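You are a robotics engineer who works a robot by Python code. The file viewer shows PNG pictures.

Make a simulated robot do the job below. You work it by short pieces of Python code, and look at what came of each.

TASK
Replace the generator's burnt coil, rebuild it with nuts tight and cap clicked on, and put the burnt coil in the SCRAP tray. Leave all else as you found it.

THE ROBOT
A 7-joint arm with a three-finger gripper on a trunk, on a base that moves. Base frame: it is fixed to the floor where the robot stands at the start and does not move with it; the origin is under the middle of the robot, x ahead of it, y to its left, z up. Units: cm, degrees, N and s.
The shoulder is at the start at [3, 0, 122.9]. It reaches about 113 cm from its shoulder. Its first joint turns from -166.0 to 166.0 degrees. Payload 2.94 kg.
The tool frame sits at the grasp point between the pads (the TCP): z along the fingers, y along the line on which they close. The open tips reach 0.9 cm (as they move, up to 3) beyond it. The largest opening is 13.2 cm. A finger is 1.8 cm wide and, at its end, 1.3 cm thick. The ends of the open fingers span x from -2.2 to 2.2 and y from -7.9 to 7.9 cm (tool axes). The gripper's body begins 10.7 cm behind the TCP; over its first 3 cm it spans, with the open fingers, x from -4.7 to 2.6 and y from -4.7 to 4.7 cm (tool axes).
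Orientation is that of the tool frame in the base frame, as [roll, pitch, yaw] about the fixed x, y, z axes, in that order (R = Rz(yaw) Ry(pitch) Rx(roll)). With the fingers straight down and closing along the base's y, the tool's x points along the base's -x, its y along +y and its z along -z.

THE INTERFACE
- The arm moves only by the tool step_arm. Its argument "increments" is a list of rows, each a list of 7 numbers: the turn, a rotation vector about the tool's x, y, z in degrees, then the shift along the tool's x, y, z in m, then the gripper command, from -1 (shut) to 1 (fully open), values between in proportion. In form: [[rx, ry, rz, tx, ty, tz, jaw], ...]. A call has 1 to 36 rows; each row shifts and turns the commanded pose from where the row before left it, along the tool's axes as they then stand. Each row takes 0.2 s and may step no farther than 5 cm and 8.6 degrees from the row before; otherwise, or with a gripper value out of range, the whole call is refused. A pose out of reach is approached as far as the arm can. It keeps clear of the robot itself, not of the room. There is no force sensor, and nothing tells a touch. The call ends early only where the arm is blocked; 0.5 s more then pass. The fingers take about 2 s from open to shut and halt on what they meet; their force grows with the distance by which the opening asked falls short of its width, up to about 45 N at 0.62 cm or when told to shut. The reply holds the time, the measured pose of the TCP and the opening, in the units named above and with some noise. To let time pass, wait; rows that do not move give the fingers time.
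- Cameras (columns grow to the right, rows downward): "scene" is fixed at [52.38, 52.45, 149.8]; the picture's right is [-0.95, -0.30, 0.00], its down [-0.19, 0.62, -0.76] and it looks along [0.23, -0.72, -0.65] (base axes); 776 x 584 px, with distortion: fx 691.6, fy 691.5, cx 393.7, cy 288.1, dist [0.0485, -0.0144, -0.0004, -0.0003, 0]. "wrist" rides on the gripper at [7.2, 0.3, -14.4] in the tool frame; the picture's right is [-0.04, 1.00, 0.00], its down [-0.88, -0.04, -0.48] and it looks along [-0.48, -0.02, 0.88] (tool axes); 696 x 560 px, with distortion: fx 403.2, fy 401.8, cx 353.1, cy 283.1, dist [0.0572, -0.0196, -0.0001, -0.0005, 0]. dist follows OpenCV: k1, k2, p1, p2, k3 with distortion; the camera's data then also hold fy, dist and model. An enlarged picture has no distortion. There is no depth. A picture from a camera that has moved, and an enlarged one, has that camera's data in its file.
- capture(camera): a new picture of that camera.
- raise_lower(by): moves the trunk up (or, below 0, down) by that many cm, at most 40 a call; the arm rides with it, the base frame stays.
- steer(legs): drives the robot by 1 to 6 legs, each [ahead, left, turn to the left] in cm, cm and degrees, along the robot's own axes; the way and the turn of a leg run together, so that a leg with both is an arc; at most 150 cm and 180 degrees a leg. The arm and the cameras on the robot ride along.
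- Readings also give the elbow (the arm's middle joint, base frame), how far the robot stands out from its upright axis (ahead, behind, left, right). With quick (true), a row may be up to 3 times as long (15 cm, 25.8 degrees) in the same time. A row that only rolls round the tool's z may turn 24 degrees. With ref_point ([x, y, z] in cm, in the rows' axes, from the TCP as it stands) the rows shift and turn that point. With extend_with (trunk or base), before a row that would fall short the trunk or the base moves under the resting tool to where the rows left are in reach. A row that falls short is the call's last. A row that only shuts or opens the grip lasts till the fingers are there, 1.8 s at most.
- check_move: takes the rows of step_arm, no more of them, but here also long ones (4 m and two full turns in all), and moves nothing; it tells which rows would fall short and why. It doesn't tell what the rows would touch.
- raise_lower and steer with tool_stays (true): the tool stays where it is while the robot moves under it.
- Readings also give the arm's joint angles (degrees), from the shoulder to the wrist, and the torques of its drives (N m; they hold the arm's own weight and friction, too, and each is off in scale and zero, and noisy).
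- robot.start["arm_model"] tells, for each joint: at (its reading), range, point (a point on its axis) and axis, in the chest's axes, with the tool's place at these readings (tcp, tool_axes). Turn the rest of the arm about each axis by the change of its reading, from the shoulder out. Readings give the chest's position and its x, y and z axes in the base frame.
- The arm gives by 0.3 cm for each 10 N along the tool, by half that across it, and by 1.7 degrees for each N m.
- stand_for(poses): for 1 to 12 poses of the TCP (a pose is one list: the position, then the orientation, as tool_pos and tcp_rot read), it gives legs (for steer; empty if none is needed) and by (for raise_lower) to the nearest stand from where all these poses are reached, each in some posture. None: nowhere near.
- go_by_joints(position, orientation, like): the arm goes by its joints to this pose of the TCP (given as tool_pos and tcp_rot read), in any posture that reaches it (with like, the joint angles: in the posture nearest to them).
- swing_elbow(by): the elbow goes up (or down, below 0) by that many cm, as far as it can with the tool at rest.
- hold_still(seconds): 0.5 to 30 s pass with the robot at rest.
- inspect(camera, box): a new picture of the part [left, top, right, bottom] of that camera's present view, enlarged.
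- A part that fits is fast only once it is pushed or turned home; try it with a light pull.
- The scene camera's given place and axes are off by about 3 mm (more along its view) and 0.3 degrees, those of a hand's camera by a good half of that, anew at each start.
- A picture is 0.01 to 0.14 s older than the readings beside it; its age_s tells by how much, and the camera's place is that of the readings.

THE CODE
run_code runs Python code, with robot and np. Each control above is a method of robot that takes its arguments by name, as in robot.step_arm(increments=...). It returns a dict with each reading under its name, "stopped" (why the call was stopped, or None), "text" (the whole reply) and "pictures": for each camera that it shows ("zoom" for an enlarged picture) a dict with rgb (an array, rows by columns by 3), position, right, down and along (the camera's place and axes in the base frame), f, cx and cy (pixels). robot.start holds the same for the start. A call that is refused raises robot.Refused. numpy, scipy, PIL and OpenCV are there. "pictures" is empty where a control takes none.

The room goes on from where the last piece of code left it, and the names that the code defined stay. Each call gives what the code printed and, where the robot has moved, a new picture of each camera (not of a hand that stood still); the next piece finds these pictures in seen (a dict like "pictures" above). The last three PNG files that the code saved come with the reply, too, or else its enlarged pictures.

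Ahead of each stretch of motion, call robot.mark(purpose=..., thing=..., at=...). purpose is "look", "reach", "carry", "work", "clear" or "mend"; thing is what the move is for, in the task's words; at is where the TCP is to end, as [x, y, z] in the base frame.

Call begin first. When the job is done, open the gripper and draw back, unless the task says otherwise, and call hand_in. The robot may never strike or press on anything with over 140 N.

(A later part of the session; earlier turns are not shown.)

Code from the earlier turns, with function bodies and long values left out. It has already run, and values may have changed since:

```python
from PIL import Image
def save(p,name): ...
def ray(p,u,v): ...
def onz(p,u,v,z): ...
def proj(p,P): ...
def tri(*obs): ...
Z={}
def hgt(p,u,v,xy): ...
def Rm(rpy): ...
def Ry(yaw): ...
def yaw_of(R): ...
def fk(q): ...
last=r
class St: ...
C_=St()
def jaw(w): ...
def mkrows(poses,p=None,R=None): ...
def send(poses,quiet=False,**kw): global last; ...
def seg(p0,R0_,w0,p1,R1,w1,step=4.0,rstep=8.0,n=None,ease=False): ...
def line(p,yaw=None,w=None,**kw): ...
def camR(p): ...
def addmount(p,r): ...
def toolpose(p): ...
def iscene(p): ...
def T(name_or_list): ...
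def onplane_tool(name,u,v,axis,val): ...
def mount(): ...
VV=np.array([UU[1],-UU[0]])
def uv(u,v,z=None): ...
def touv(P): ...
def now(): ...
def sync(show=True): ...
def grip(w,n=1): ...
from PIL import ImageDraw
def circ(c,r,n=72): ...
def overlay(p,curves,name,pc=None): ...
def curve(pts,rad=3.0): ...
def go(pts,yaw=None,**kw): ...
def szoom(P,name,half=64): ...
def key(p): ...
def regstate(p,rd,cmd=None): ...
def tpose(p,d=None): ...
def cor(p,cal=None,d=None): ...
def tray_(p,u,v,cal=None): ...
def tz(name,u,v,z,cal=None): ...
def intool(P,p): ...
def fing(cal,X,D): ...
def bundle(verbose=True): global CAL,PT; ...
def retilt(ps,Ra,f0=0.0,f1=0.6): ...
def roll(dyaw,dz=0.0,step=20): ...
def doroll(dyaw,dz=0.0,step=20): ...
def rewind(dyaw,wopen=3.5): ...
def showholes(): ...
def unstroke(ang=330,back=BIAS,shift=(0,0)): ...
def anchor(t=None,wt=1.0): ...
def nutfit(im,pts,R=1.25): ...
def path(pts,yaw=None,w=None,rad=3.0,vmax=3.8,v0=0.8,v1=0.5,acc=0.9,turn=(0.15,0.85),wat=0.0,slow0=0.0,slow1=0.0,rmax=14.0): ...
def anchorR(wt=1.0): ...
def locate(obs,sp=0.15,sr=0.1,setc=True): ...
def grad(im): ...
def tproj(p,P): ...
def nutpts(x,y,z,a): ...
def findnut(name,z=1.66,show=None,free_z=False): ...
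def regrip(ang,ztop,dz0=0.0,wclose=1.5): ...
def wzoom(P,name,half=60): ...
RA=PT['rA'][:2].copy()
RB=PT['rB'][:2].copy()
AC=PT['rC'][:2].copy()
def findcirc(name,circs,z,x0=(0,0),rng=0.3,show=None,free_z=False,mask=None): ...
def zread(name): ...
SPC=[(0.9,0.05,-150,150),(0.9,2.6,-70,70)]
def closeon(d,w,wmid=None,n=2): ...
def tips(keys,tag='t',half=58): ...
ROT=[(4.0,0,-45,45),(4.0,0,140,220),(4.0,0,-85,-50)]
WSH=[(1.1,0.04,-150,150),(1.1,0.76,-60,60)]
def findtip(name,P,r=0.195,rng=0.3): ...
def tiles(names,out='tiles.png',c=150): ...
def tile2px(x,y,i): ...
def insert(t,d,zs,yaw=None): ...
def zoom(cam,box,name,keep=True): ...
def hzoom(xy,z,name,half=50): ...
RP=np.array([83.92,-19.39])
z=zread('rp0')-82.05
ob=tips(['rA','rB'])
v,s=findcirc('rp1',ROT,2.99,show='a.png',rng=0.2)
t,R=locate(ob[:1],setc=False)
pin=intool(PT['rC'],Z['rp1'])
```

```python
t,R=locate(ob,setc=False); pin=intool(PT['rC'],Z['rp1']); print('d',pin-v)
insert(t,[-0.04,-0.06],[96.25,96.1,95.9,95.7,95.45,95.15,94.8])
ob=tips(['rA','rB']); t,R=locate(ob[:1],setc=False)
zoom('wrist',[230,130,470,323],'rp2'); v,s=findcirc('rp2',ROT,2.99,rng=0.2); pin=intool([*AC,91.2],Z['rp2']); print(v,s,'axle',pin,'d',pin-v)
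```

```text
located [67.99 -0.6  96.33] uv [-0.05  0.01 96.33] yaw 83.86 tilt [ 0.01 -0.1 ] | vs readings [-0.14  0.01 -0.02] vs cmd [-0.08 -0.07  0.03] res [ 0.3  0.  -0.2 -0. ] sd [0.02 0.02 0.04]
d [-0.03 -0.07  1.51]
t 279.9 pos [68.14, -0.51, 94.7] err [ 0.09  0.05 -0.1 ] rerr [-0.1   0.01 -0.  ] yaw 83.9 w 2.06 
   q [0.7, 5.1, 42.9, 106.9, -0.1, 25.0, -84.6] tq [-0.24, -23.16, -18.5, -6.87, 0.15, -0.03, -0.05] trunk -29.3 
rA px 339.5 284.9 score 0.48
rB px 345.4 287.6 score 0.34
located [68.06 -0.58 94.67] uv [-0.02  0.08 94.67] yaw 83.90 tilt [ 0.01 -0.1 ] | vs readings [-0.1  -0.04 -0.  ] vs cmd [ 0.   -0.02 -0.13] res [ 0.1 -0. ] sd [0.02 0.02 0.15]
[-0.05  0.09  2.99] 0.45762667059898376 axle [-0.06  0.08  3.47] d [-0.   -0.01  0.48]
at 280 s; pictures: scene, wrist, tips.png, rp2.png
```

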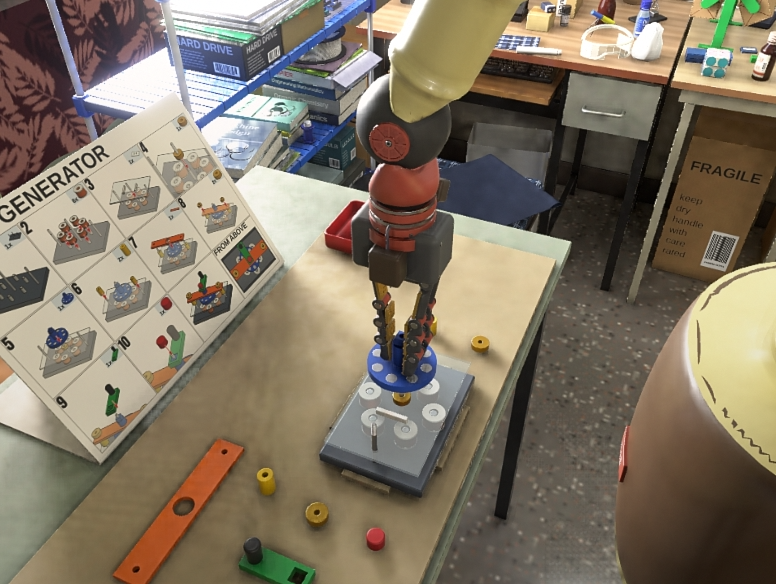

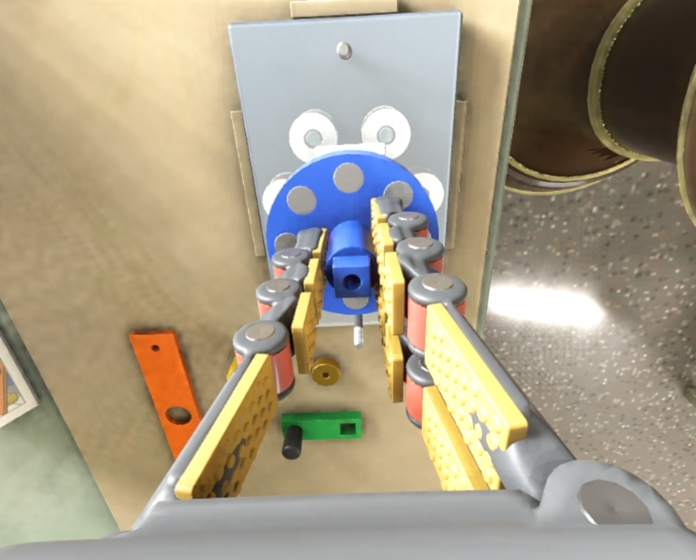

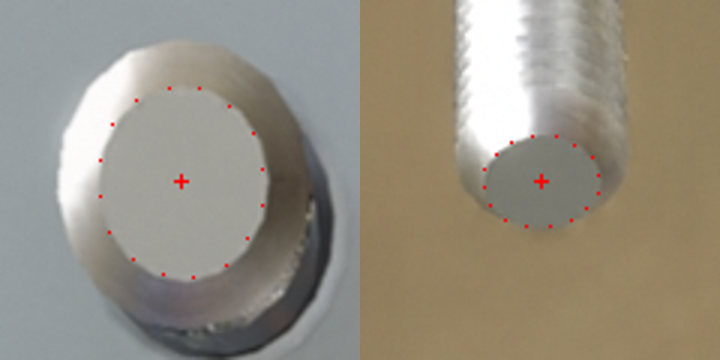

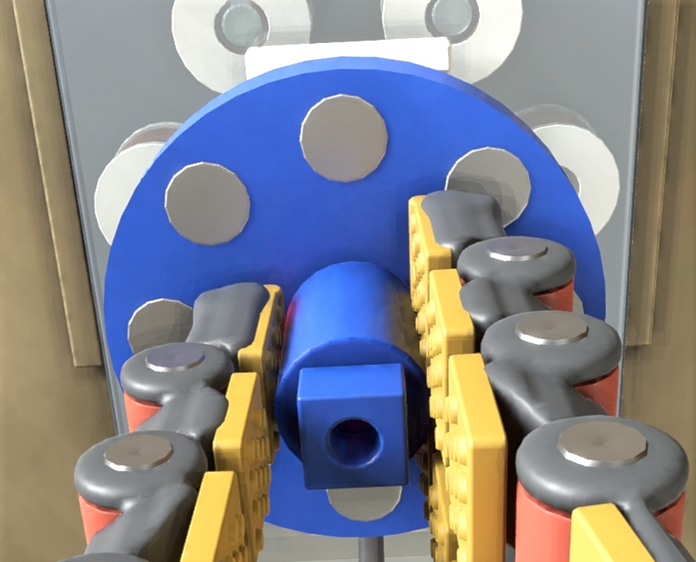

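```python
insert(t,[0.0,0.0],[94.2,93.4,92.5,91.6,90.9,90.35,90.0,89.85])
ob=tips(['rA','rC','rB']); t,R=locate(ob,setc=False); anchor(t,0.6)
zoom('wrist',[230,130,470,323],'_r'); print(findcirc('_r',ROT,2.99,rng=0.2))
robot.mark(purpose='clear',thing='generator rotor',at=list(C_.p))
grip(3.6)
zoom('wrist',[230,130,470,323],'rp3'); print(findcirc('rp3',ROT,2.99,rng=0.2))
SA=np.array([68.7,-16.72])
robot.mark(purpose='reach',thing='right spacer',at=[*SA,84.55])
go([[*C_.p[:2],97.0],[*SA,95.5],[*SA,84.55]],rad=[2.0,5],v1=0.5)
zoom('wrist',[280,180,420,293],'sp0'); z=zread('sp0')-83.66; print(z,findcirc('sp0',SPC,z),findcirc('sp0',SPC,z,free_z=True)); szoom(uv(0,0,87),'b',75);
```

```text
t 281.8 pos [68.08, -0.55, 89.92] err [0.02 0.03 0.07] rerr [-0.1   0.01 -0.  ] yaw 83.9 w 2.06 
   q [0.6, 10.0, 45.8, 104.3, -0.2, 19.6, -84.4] tq [-0.17, -24.24, -18.6, -5.54, 0.4, 0.06, -0.08] trunk -29.3 
rA px 342.7 255.8 score 0.48
rC px 311.8 315.6 score 0.13
rB px 349.7 275.7 score 0.38
located [68.02 -0.55 89.73] uv [-0.    0.04 89.73] yaw 83.88 tilt [0.29 0.29] | vs readings [-0.11  0.02 -0.14] vs cmd [-0.03  0.03 -0.12] res [-3.7  2.1  8.2 -8.  -4.1  5.9] sd [0.01 0.01 0.02]
anchor [-0.02  0.02 -0.07] -> [68.04 -0.56 89.78]
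(array([-0.05,  0.08,  2.99]), np.float64(0.4589898884296417))
t 282.8 pos [68.06, -0.5, 89.93] err [0.02 0.06 0.15] rerr [-0.19  0.12 -0.1 ] yaw 83.8 w 3.58 
   q [0.7, 10.0, 45.7, 104.3, -0.3, 19.7, -84.4] tq [-0.68, -22.92, -18.27, -5.33, 0.22, 0.14, -0.02] trunk -29.3 
(array([-0.09,  0.09,  2.99]), np.float64(0.4398520290851593))
t 286.6 pos [68.9, -16.67, 84.81] err [0.2  0.05 0.26] rerr [-0.09  0.11 -0.1 ] yaw 83.8 w 3.58 
   q [20.8, 19.5, 46.1, 96.1, -0.1, 18.1, -104.7] tq [-0.37, -26.47, -18.46, -5.55, 0.23, 0.11, -0.02] trunk -29.3 
1.0260684629950845 (array([-0.04,  0.14,  1.03]), np.float64(0.4598456919193268)) (array([-0.09,  0.13,  1.12]), np.float64(0.4633026421070099))
at 287 s; pictures: scene, wrist, rp3.png, sp0.png, b.png
```

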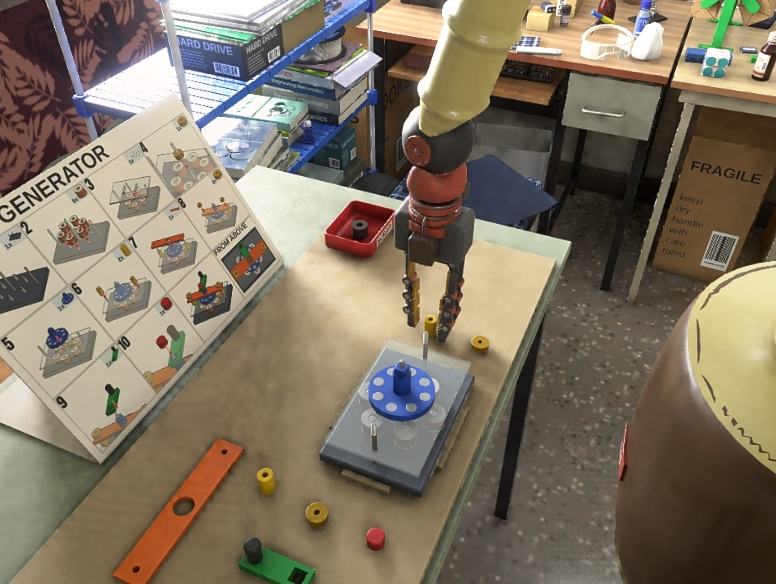

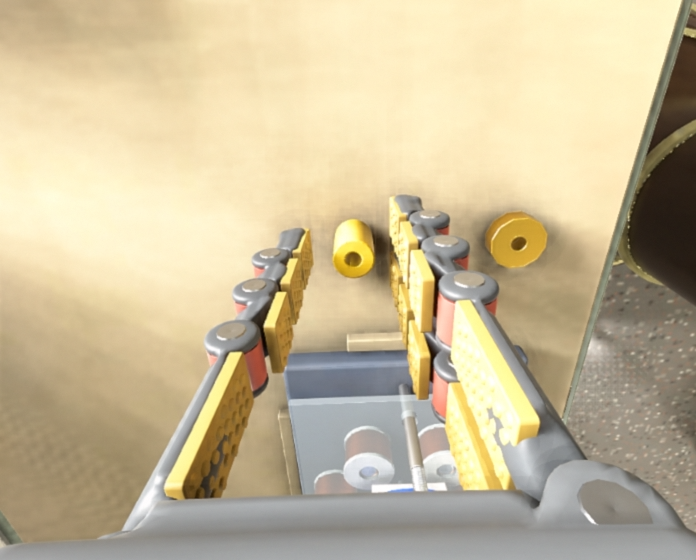

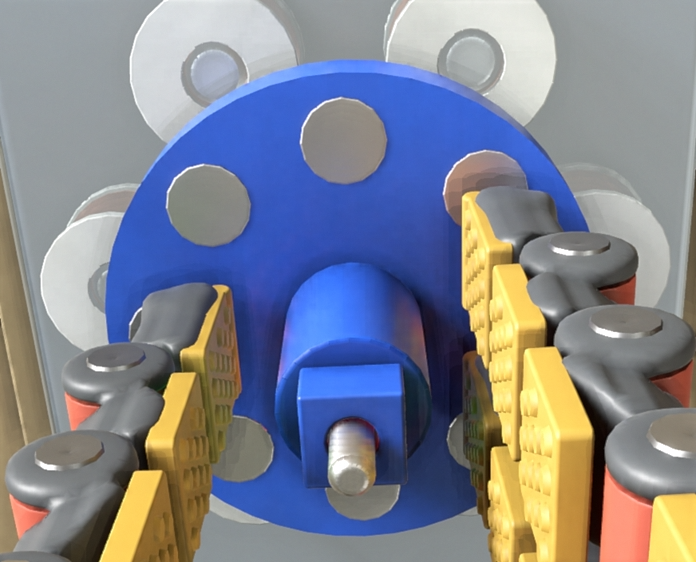

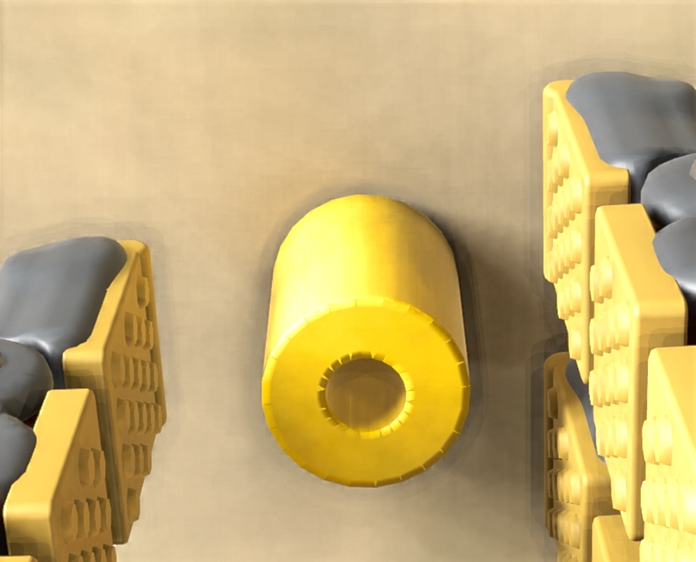

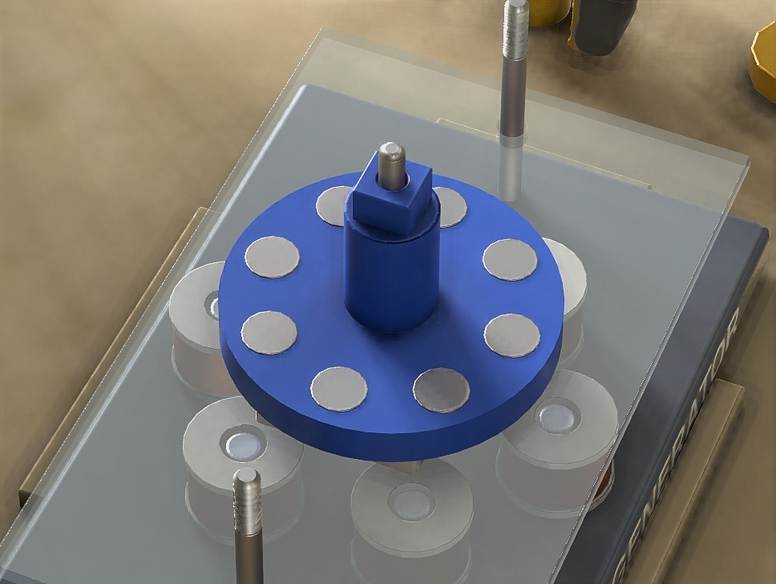

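```python
_tips=tips
def tips(keys,thr=0.25,**kw):
    obs=[];tl=[]
    for k in keys:
        P=PT[k]; nm='t'+k; p=wzoom(P,nm,58); (u,v),s,ring=findtip(nm,P)
        im=Image.fromarray(p['rgb']).copy(); d=ImageDraw.Draw(im)
        for a,b in ring[::3]: d.point([a,b],fill=(255,0,0))
        d.line([u-2,v,u+2,v],fill=(255,0,0)); d.line([u,v-2,u,v+2],fill=(255,0,0))
        tl.append(np.array(im.crop((int(u)-60,int(v)-60,int(u)+60,int(v)+60)).resize((360,360),Image.BICUBIC)))
        print(k,'px %.1f %.1f score %.2f'%(u,v,s),'' if s>thr else 'DROPPED')
        if s>thr: obs.append((nm,u,v,P))
    Image.fromarray(np.hstack(tl)).save('tips.png'); return obs
anchor(C_.p+[0.08,0.03,0.2])
closeon([0.0,0.06,0.2],1.2,2.6)
robot.mark(purpose='carry',thing='right spacer',at=[*RA,88.55])
go([[*SA,96.6],[*(RA+0.07*VV),96.6],[*(RA+0.07*VV),96.2]],rad=[5,0.4],v0=0.6,v1=0.6)
ob=tips(['rA','rC','rB']); t,R=locate(ob,setc=False)
zoom('wrist',[280,170,420,283],'sp1'); v,s=findcirc('sp1',SPC,0.9,show='a.png'); pin=intool(PT['rA'],Z['sp1']); print(v,s,findcirc('sp1',SPC,0.9,free_z=True),'pin',pin)
print('d',(R.T@(np.r_[RA,t[2]-3.55]-t)-v))
```

```text
anchor [0.08 0.03 0.2 ] -> [ 68.78 -16.69  84.75]
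t 288.2 pos [68.71, -16.6, 84.57] err [-0.01  0.08  0.02] rerr [ 0.1  -0.01 -0.  ] yaw 83.9 w 1.64 
   q [20.9, 19.7, 46.2, 96.1, 0.4, 17.8, -105.3] tq [-0.49, -26.48, -18.5, -5.05, 0.24, -0.05, -0.03] trunk -29.3 
t 290.8 pos [67.1, -8.24, 96.11] err [-0.14  0.01 -0.09] rerr [ 0.1  -0.01 -0.  ] yaw 83.9 w 1.64 
   q [11.0, 3.6, 41.9, 107.8, 0.2, 26.5, -95.2] tq [0.25, -22.34, -18.5, -6.65, 0.34, -0.05, -0.09] trunk -29.3 
rA px 339.8 274.5 score 0.41 
rC px 343.0 275.6 score 0.19 DROPPED
rB px 345.8 278.8 score 0.26 
located [67.12 -8.21 96.17] uv [-7.71 -0.02 96.17] yaw 83.84 tilt [0.04 0.04] | vs readings [0.06 0.09 0.05] vs cmd [-0.12  0.04 -0.03] res [ 0.4  0.  -0.5  0.1] sd [0.02 0.03 0.06]
[-0.1   0.08  0.9 ] 0.4590146541595459 (array([-0.06,  0.08,  0.82]), np.float64(0.46039849519729614)) pin [ 0.03 -0.05  6.74]
d [ 0.12 -0.13  2.65]
at 291 s; pictures: scene, wrist, tips.png, sp1.png, a.png
```

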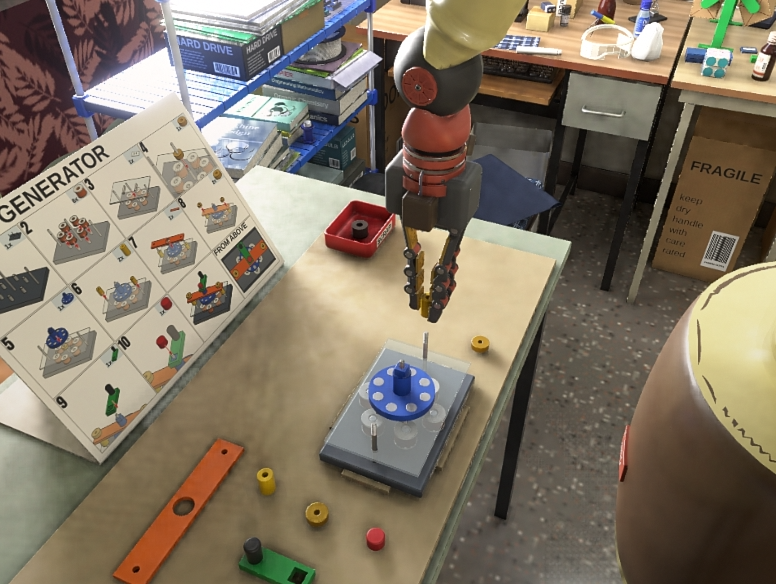

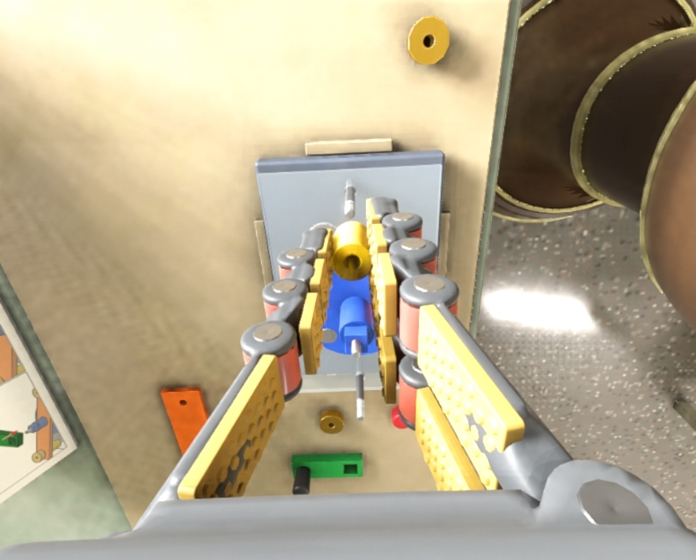

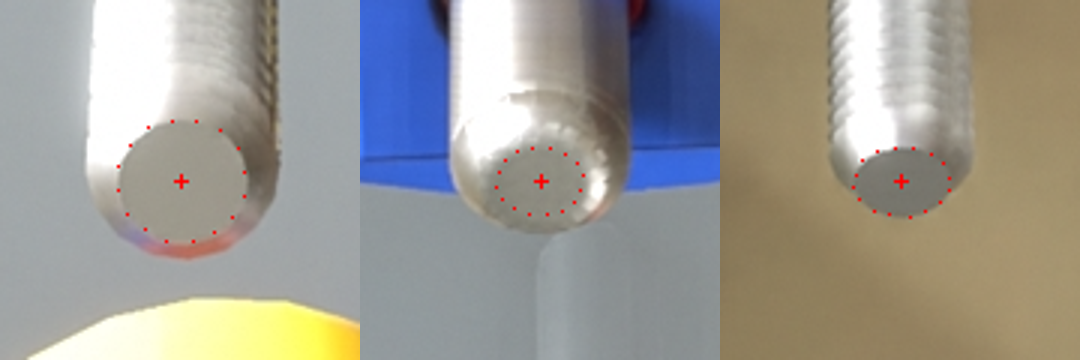

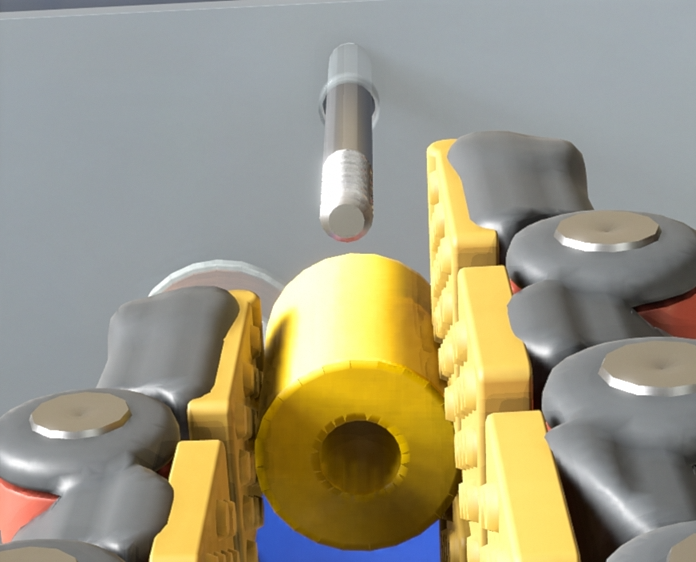

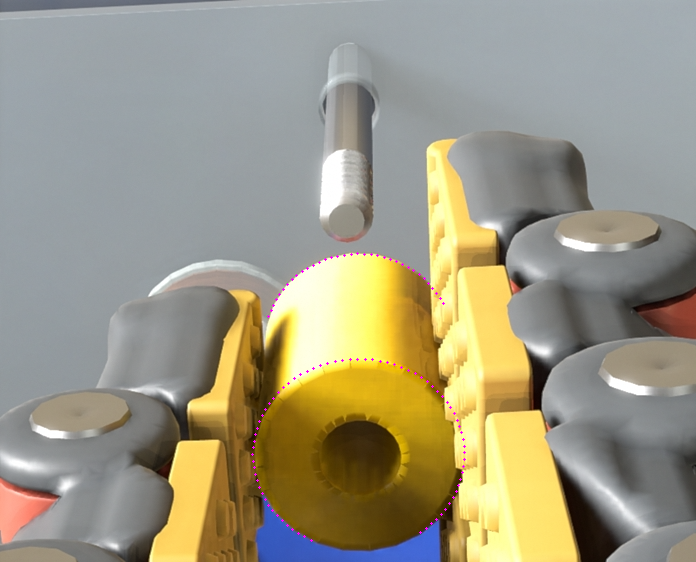

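```python
insert(t,[0.05,-0.125],[95.5,94.6,93.9,93.45,93.15,92.9,92.6,92.25])
ob=tips(['rC','rB'],thr=0.15); t,R=locate(ob,sp=0.07,setc=False)
zoom('wrist',[280,170,420,283],'sp2'); v,s=findcirc('sp2',SPC,0.9); print(v,s,'d',(R.T@(np.r_[RA,t[2]-3.55]-t)-v)); szoom([*RA,89],'b',40);
```

```text
t 292.7 pos [67.2, -8.2, 92.28] err [-0.04  0.07  0.03] rerr [ 0.  0. -0.] yaw 83.9 w 1.64 
   q [11.1, 7.6, 44.3, 105.7, 0.2, 22.1, -95.3] tq [-0.37, -22.68, -18.14, -5.98, 0.24, -0.08, -0.1] trunk -29.3 
rC px 328.5 253.3 score 0.21 
rB px 345.2 281.4 score 0.25 
located [67.15 -7.99 92.21] uv [-7.49 -0.01 92.21] yaw 83.66 tilt [ 0.07 -0.3 ] | vs readings [-0.11  0.27  0.03] vs cmd [-0.09  0.28 -0.04] res [ 4.   4.2 -3.7 -3.6] sd [0.02 0.05 0.05]
[-0.09  0.08  0.9 ] 0.4592982232570648 d [ 0.32 -0.12  2.65]
at 293 s; pictures: scene, wrist, tips.png, sp2.png, b.png
```

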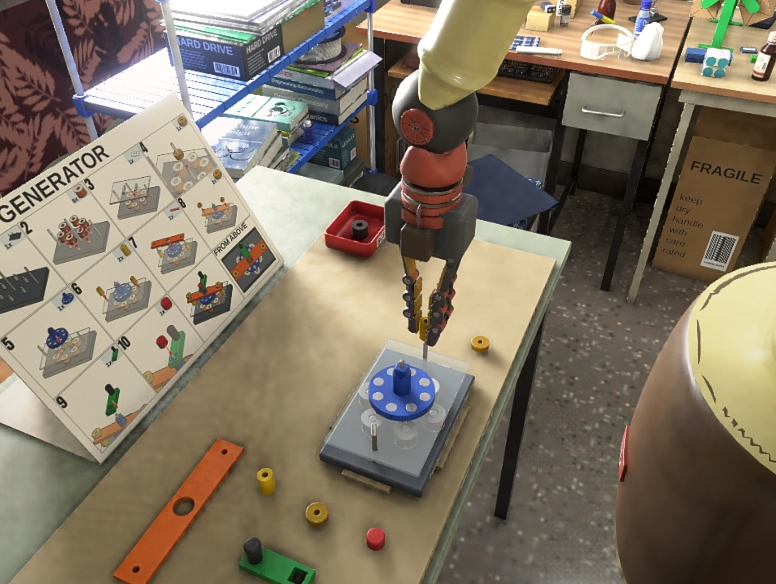

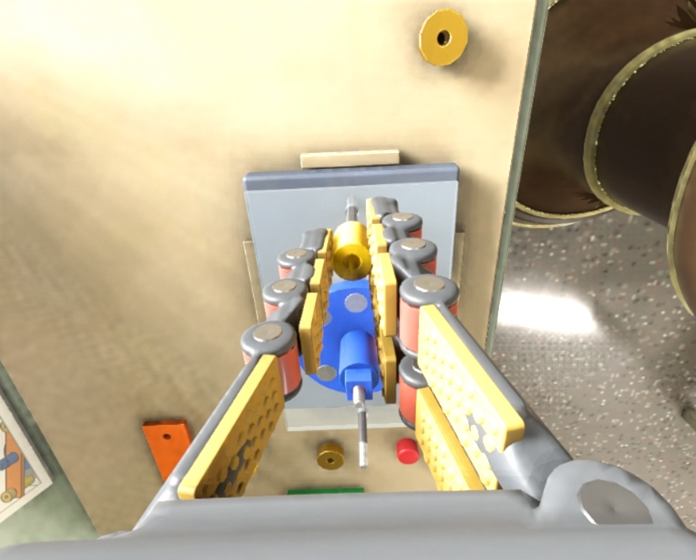

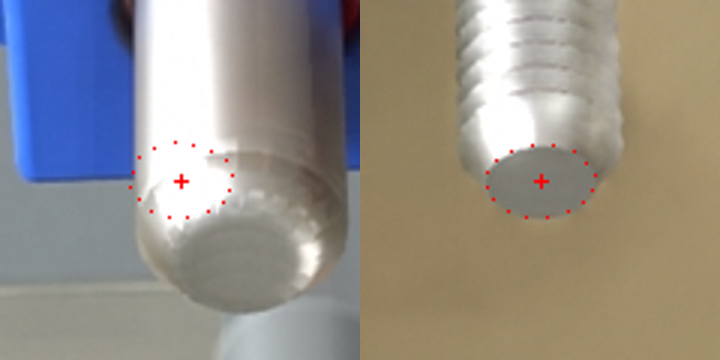

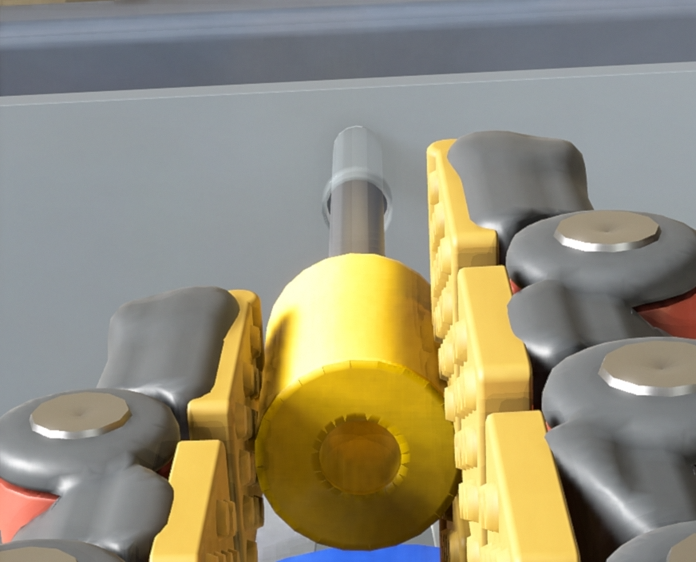

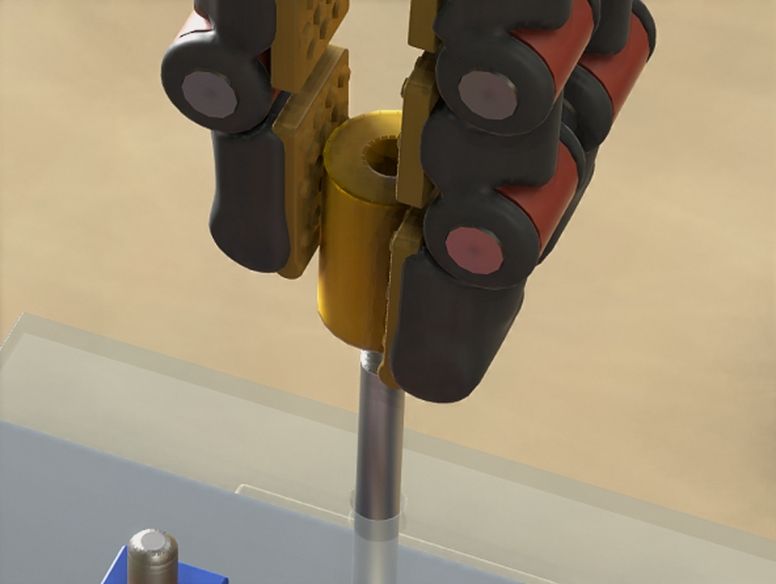

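```python
insert(C_.p,[0,0],[91.6,90.8,90.0,89.3,88.85,88.6,88.5])
zoom('wrist',[280,180,420,293],'_s'); print(findcirc('_s',SPC,0.9))
robot.mark(purpose='clear',thing='right spacer',at=list(C_.p))
grip(3.4)
zoom('wrist',[280,180,420,293],'spA_done'); print(findcirc('spA_done',SPC,0.9))
SB=np.array([79.62,13.31])
robot.mark(purpose='reach',thing='left spacer',at=[*SB,84.55])
go([[*C_.p[:2],96.8],[*SB,95.5],[*SB,84.55]],rad=[2.8,7],v1=0.5)
zoom('wrist',[280,180,420,293],'sp0'); z=zread('sp0')-83.66; print(z,findcirc('sp0',SPC,z),findcirc('sp0',SPC,z,free_z=True)); szoom(uv(-3,0,87),'b',75);
```

```text
t 294.2 pos [67.24, -8.34, 88.54] err [ 0.   -0.07  0.04] rerr [ 0.  0. -0.] yaw 83.9 w 1.64 
   q [11.1, 11.6, 46.5, 103.4, 0.3, 18.2, -95.4] tq [-0.36, -24.55, -18.26, -5.49, 0.3, 0.05, -0.08] trunk -29.3 
(array([-0.1 ,  0.08,  0.9 ]), np.float64(0.45219066739082336))
t 295.2 pos [67.26, -8.35, 88.5] err [ 0.02 -0.08  0.  ] rerr [ 0.  0. -0.] yaw 83.9 w 3.45 
   q [11.1, 11.7, 46.5, 103.4, 0.2, 18.3, -95.3] tq [-0.16, -24.01, -17.92, -5.19, 0.31, 0.04, -0.09] trunk -29.3 
(array([-0.13,  0.08,  0.9 ]), np.float64(0.46199458837509155))
t 299.3 pos [79.58, 13.25, 84.64] err [-0.04 -0.06  0.09] rerr [ 0.  0. -0.] yaw 83.9 w 3.45 
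   q [-13.7, 29.4, 39.9, 83.7, 0.0, 26.6, -70.4] tq [-0.09, -31.65, -20.54, -7.23, 0.38, 0.14, -0.09] trunk -29.3 
0.9038938918393171 (array([-0.07,  0.06,  0.9 ]), np.float64(0.4812992513179779)) (array([-0.11,  0.05,  1.  ]), np.float64(0.4831795394420624))
at 299 s; pictures: scene, wrist, spA_done.png, sp0.png, b.png
```

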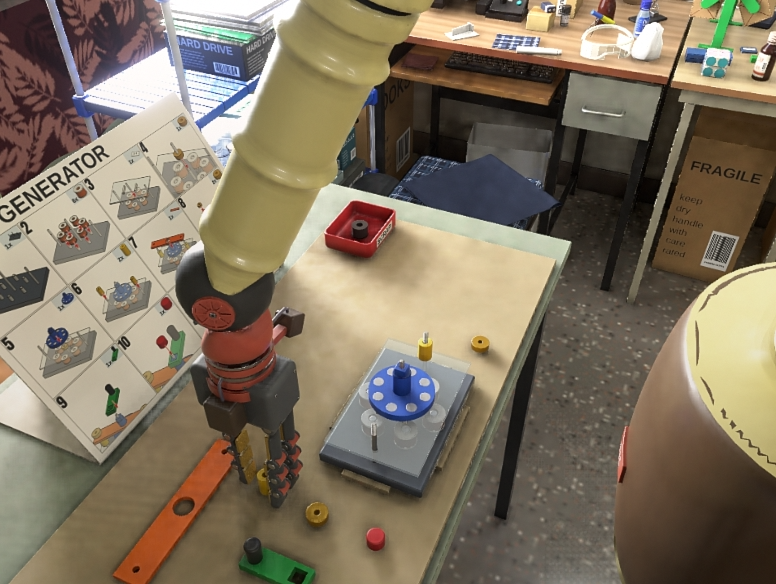

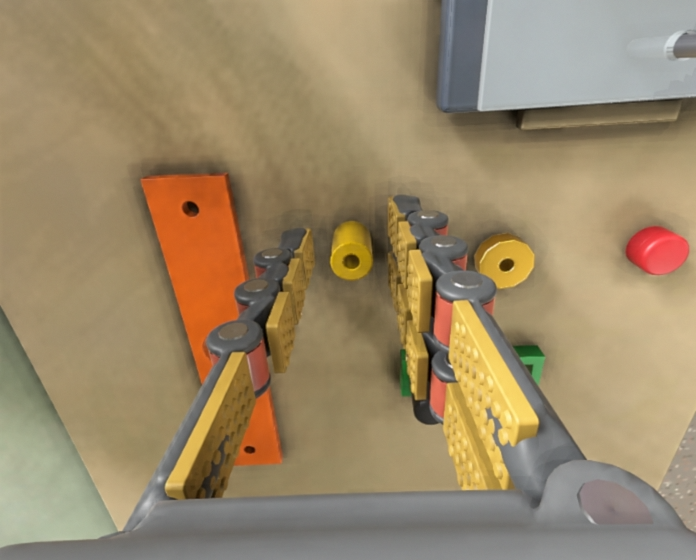

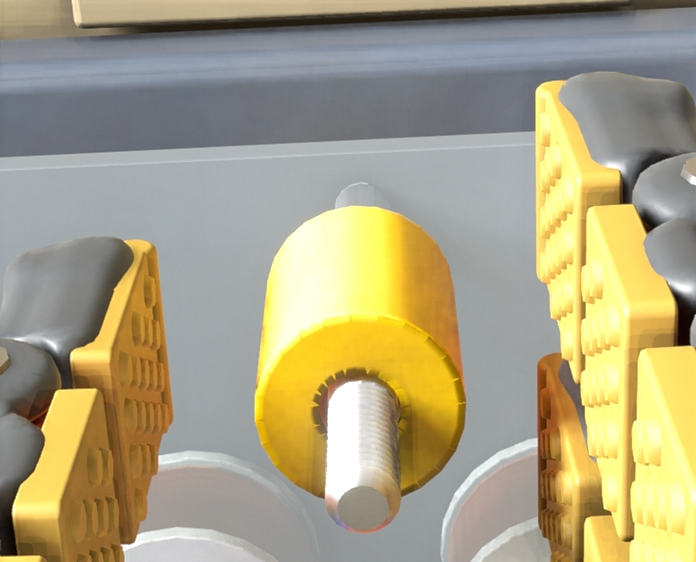

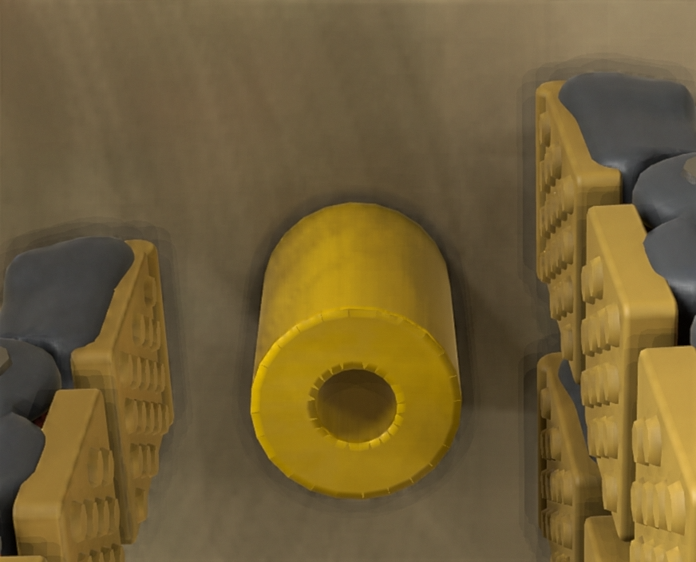

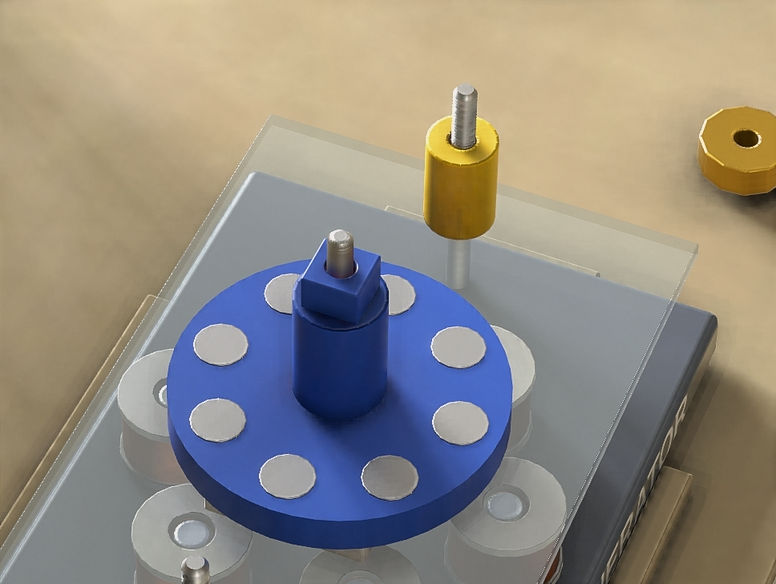

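```python
grip(1.2)
robot.mark(purpose='carry',thing='left spacer',at=[*RB,88.55])
go([[*SB,94.8],[*(RB+0.08*VV),94.8],[*(RB+0.08*VV),93.45]],rad=[5,1.3],v0=0.6,v1=0.4)
ob=tips(['rC']); t,R=locate(ob,sp=0.1,setc=False)
zoom('wrist',[280,170,420,283],'sp1'); v,s=findcirc('sp1',SPC,0.92); print(v,s,'d',(R.T@(np.r_[RB,t[2]-3.55]-t)-v)); szoom([*RB,89],'b',40);
```

```text
t 300.9 pos [79.59, 13.21, 84.66] err [-0.03 -0.1   0.11] rerr [-0.09  0.11  0.1 ] yaw 84.0 w 1.62 
   q [-13.6, 29.5, 39.9, 83.6, -0.1, 26.9, -70.3] tq [0.44, -30.18, -19.8, -7.13, 0.28, -0.04, -0.06] trunk -29.3 
t 303.4 pos [68.99, 7.09, 93.36] err [ 0.11 -0.14 -0.09] rerr [-0.19  0.12  0.1 ] yaw 84.0 w 1.62 
   q [-9.3, 8.0, 42.9, 104.3, -0.2, 24.7, -74.6] tq [-0.69, -23.98, -18.35, -6.44, 0.23, -0.02, -0.07] trunk -29.3 
rC px 350.6 285.9 score 0.25 DROPPED
Traceback (most recent call last):
  File "code96", line 5, in <module>
    ob=tips(['rC']); t,R=locate(ob,sp=0.1,setc=False)
                         ~~~~~~^^^^^^^^^^^^^^^^^^^^^^
  File "code44", line 3, in locate
    p0=Z[obs[0][0]]; k=key(p0)
         ~~~^^^
IndexError: list index out of range
at 303 s; pictures: scene, wrist, tips.png
```

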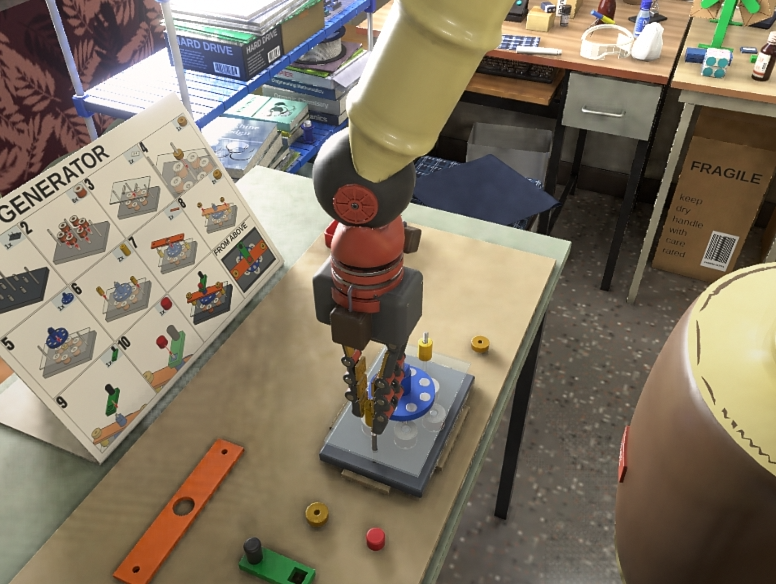

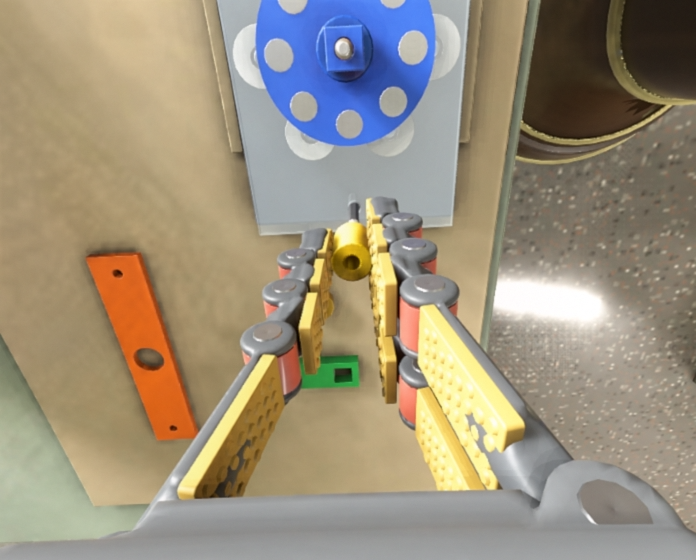

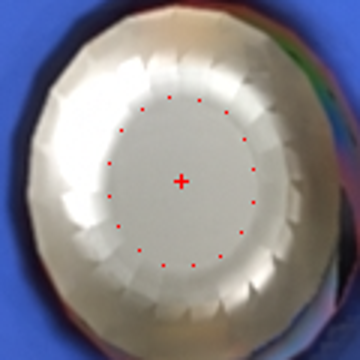

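```python
ob=tips(['rC'],thr=0.1); t,R=locate(ob,sp=0.1,setc=False)
zoom('wrist',[280,170,420,283],'sp1'); v,s=findcirc('sp1',SPC,0.92); print(v,s,'d',(R.T@(np.r_[RB,t[2]-3.55]-t)-v))
overlay(Z['sp1'],[np.array([[*RB,z] for z in np.arange(82.7,88,0.3)])],'a.png'); szoom([*RB,89],'b',40);
```

```text
rC px 350.5 286.0 score 0.24 
located [68.93  7.09 93.32] uv [ 7.69  0.1  93.32] yaw 83.91 tilt [-0.15 -0.27] | vs readings [-0.01  0.02 -0.  ] vs cmd [ 0.05 -0.14 -0.13] res [0. 0.] sd [0.02 0.01 0.1 ]
[-0.13  0.08  0.92] 0.4723026752471924 d [-0.02  0.06  2.63]
at 303 s; pictures: sp1.png, a.png, b.png
```

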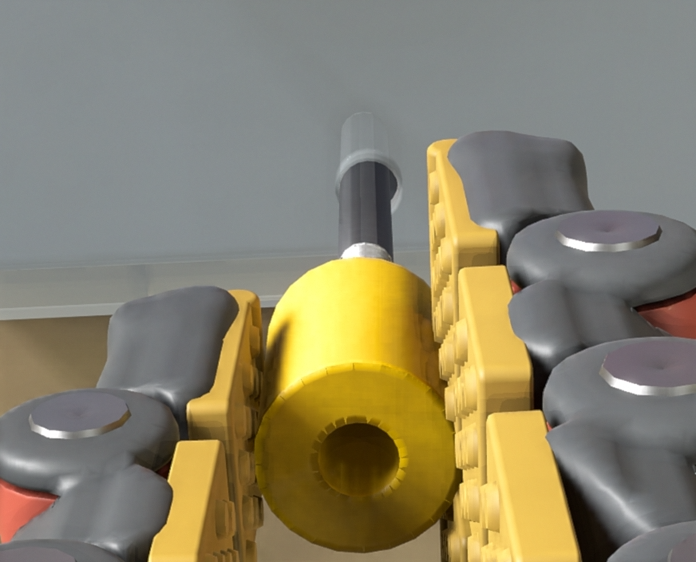

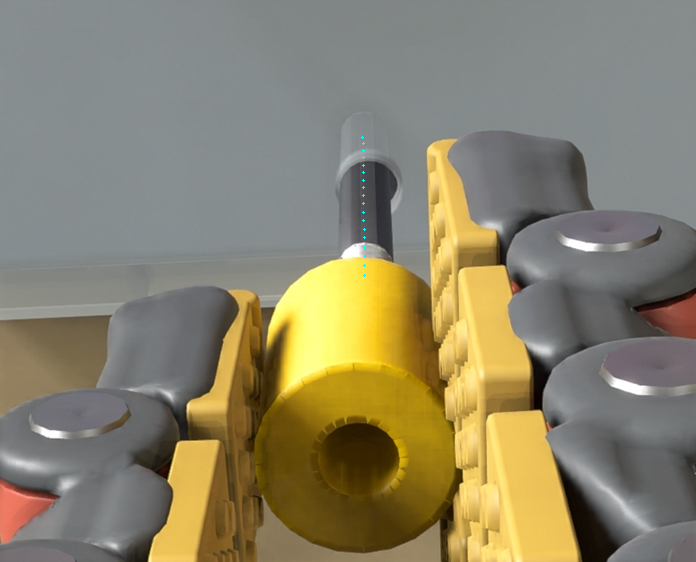

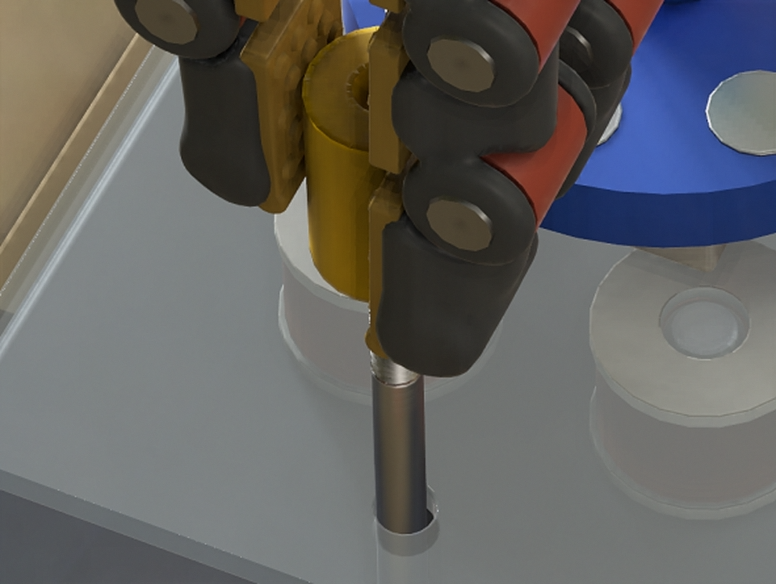

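```python
insert(t,[-0.08,0.08],[93.3,93.2,93.0,92.8,92.55,92.25])
zoom('wrist',[280,170,420,283],'sp2'); v2,s=findcirc('sp2',SPC,0.92); print(v2,s)
ok=abs(last['tool_pos'][2]-92.25)<0.25 and np.abs(v2-v).max()<0.04; print('entered',ok)
if ok:
    insert(C_.p,[0,0],[91.6,90.8,90.0,89.3,88.85,88.62,88.55])
    robot.mark(purpose='clear',thing='left spacer',at=list(C_.p))
    grip(3.6)
    zoom('wrist',[280,180,420,293],'spB_done'); print(findcirc('spB_done',SPC,0.9)); szoom([*RB,87],'b',40)
```

```text
t 304.9 pos [68.98, 7.27, 92.33] err [0.12 0.1  0.08] rerr [-0.29  0.13 -0.2 ] yaw 83.7 w 1.62 
   q [-9.6, 9.1, 43.5, 103.8, -0.6, 23.6, -73.8] tq [-1.66, -24.3, -18.6, -6.02, 0.51, -0.06, -0.09] trunk -29.3 
[-0.13  0.08  0.92] 0.47476688027381897
entered True
t 306.8 pos [68.87, 7.28, 88.66] err [0.01 0.11 0.11] rerr [-0.2   0.02 -0.  ] yaw 83.9 w 1.62 
   q [-9.5, 12.8, 45.6, 101.8, -0.4, 19.5, -74.2] tq [0.4, -24.54, -17.67, -4.16, 0.34, 0.42, -0.11] trunk -29.3 
t 307.8 pos [68.88, 7.29, 88.63] err [0.02 0.12 0.08] rerr [-0.2   0.02  0.1 ] yaw 84.0 w 3.62 
   q [-9.5, 12.9, 45.6, 101.7, -0.5, 19.6, -74.0] tq [-0.02, -24.46, -18.42, -5.37, 0.35, 0.06, -0.04] trunk -29.3 
(array([-0.03,  0.05,  0.9 ]), np.float64(0.4746839702129364))
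at 308 s; pictures: scene, wrist, sp2.png, spB_done.png, b.png
```

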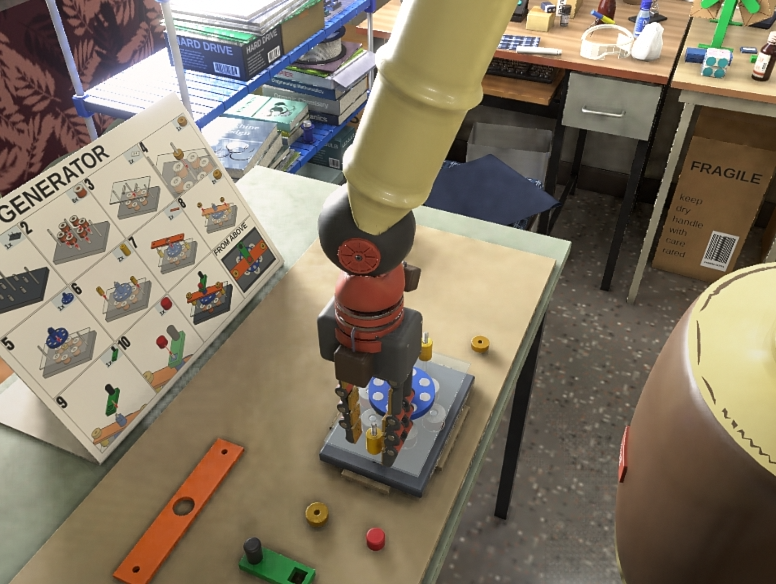

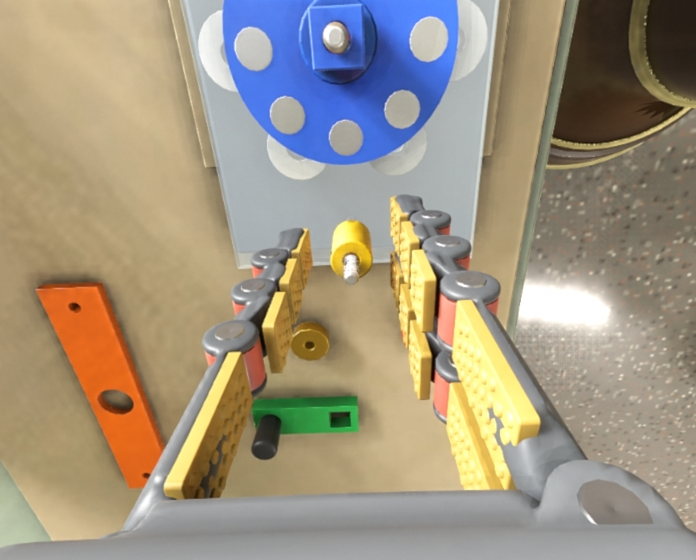

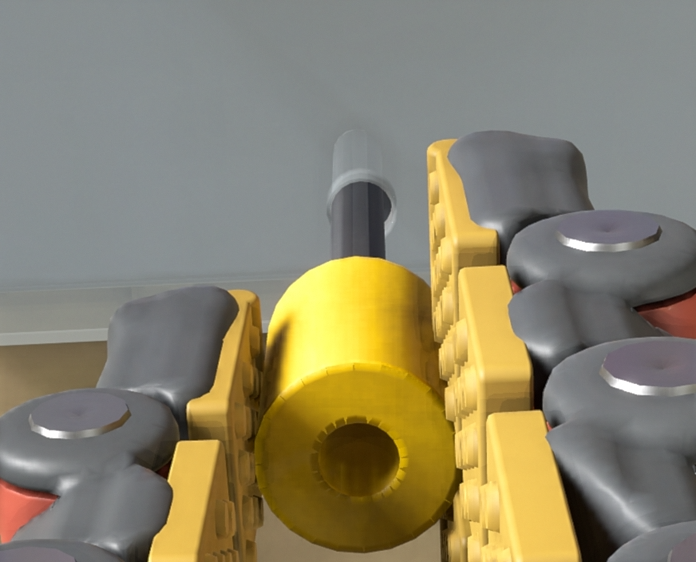

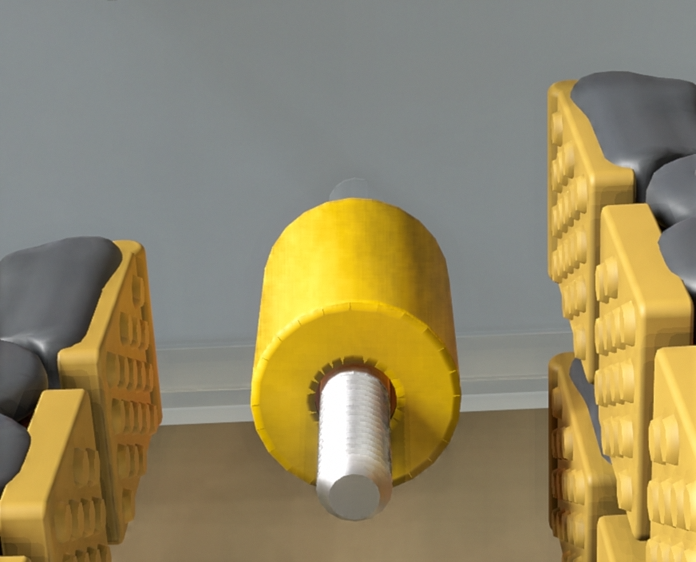

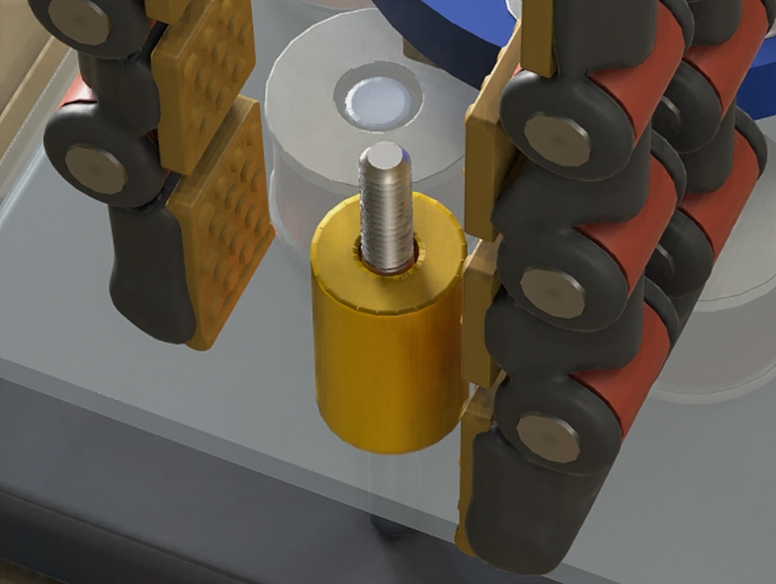

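```python
anchor(C_.p+[0.02,0.06,0.06])
BP=np.array([87.2,18.43])
robot.mark(purpose='reach',thing='generator bridge',at=[*BP,83.85])
go([[*C_.p[:2],94.5],[*BP,93],[*BP,83.85]],yaw=84.2,w=5.0,rad=[2.0,6],v1=0.4)
def bridge_holes(z=2.2):
    for k,x in (('_hA',7.78),('_hC',0),('_hB',-7.78)): hzoom([x,0],z,k)
    out=[findcirc('_hA',[(0.375,0,-180,180)],z,x0=(7.78,0)),findcirc('_hC',[(1.25,0,-180,180)],z,x0=(0,0)),findcirc('_hB',[(0.375,0,-180,180)],z,x0=(-7.78,0))]
    tl=[]
    for (c,s),k,r in zip(out,('_hA','_hC','_hB'),(0.375,1.25,0.375)):
        im=Image.fromarray(Z[k]['rgb']).copy(); d=ImageDraw.Draw(im)
        for u,w in tproj(Z[k],circ(c,r,24)): d.ellipse([u-1,w-1,u+1,w+1],fill=(0,255,255))
        tl.append(np.array(im)[31:531,98:598])
    Image.fromarray(np.hstack(tl)).resize((1200,400)).save('tiles.png'); print(out); return np.array([c for c,s in out])
z=zread(zoom('wrist',[270,170,440,307],'a') and 'a')-81.63; print(z); HB=bridge_holes(z)
```

```text
anchor [0.02 0.06 0.06] -> [68.88  7.23 88.61]
t 310.9 pos [87.23, 18.53, 84.0] err [0.03 0.1  0.15] rerr [-0.13 -0.29 -0.2 ] yaw 84.0 w 5.04 
   q [-16.7, 39.9, 34.0, 70.9, -0.4, 34.6, -67.1] tq [0.14, -36.96, -21.9, -8.39, 0.41, -0.03, -0.09] trunk -29.3 
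2.2720864460680303
[(array([ 7.85, -0.03,  2.27]), np.float64(0.4314993917942047)), (array([-0.02, -0.03,  2.27]), np.float64(0.24938055872917175)), (array([-7.73,  0.01,  2.27]), np.float64(0.4607590436935425))]
at 311 s; pictures: scene, wrist, a.png, tiles.png
```

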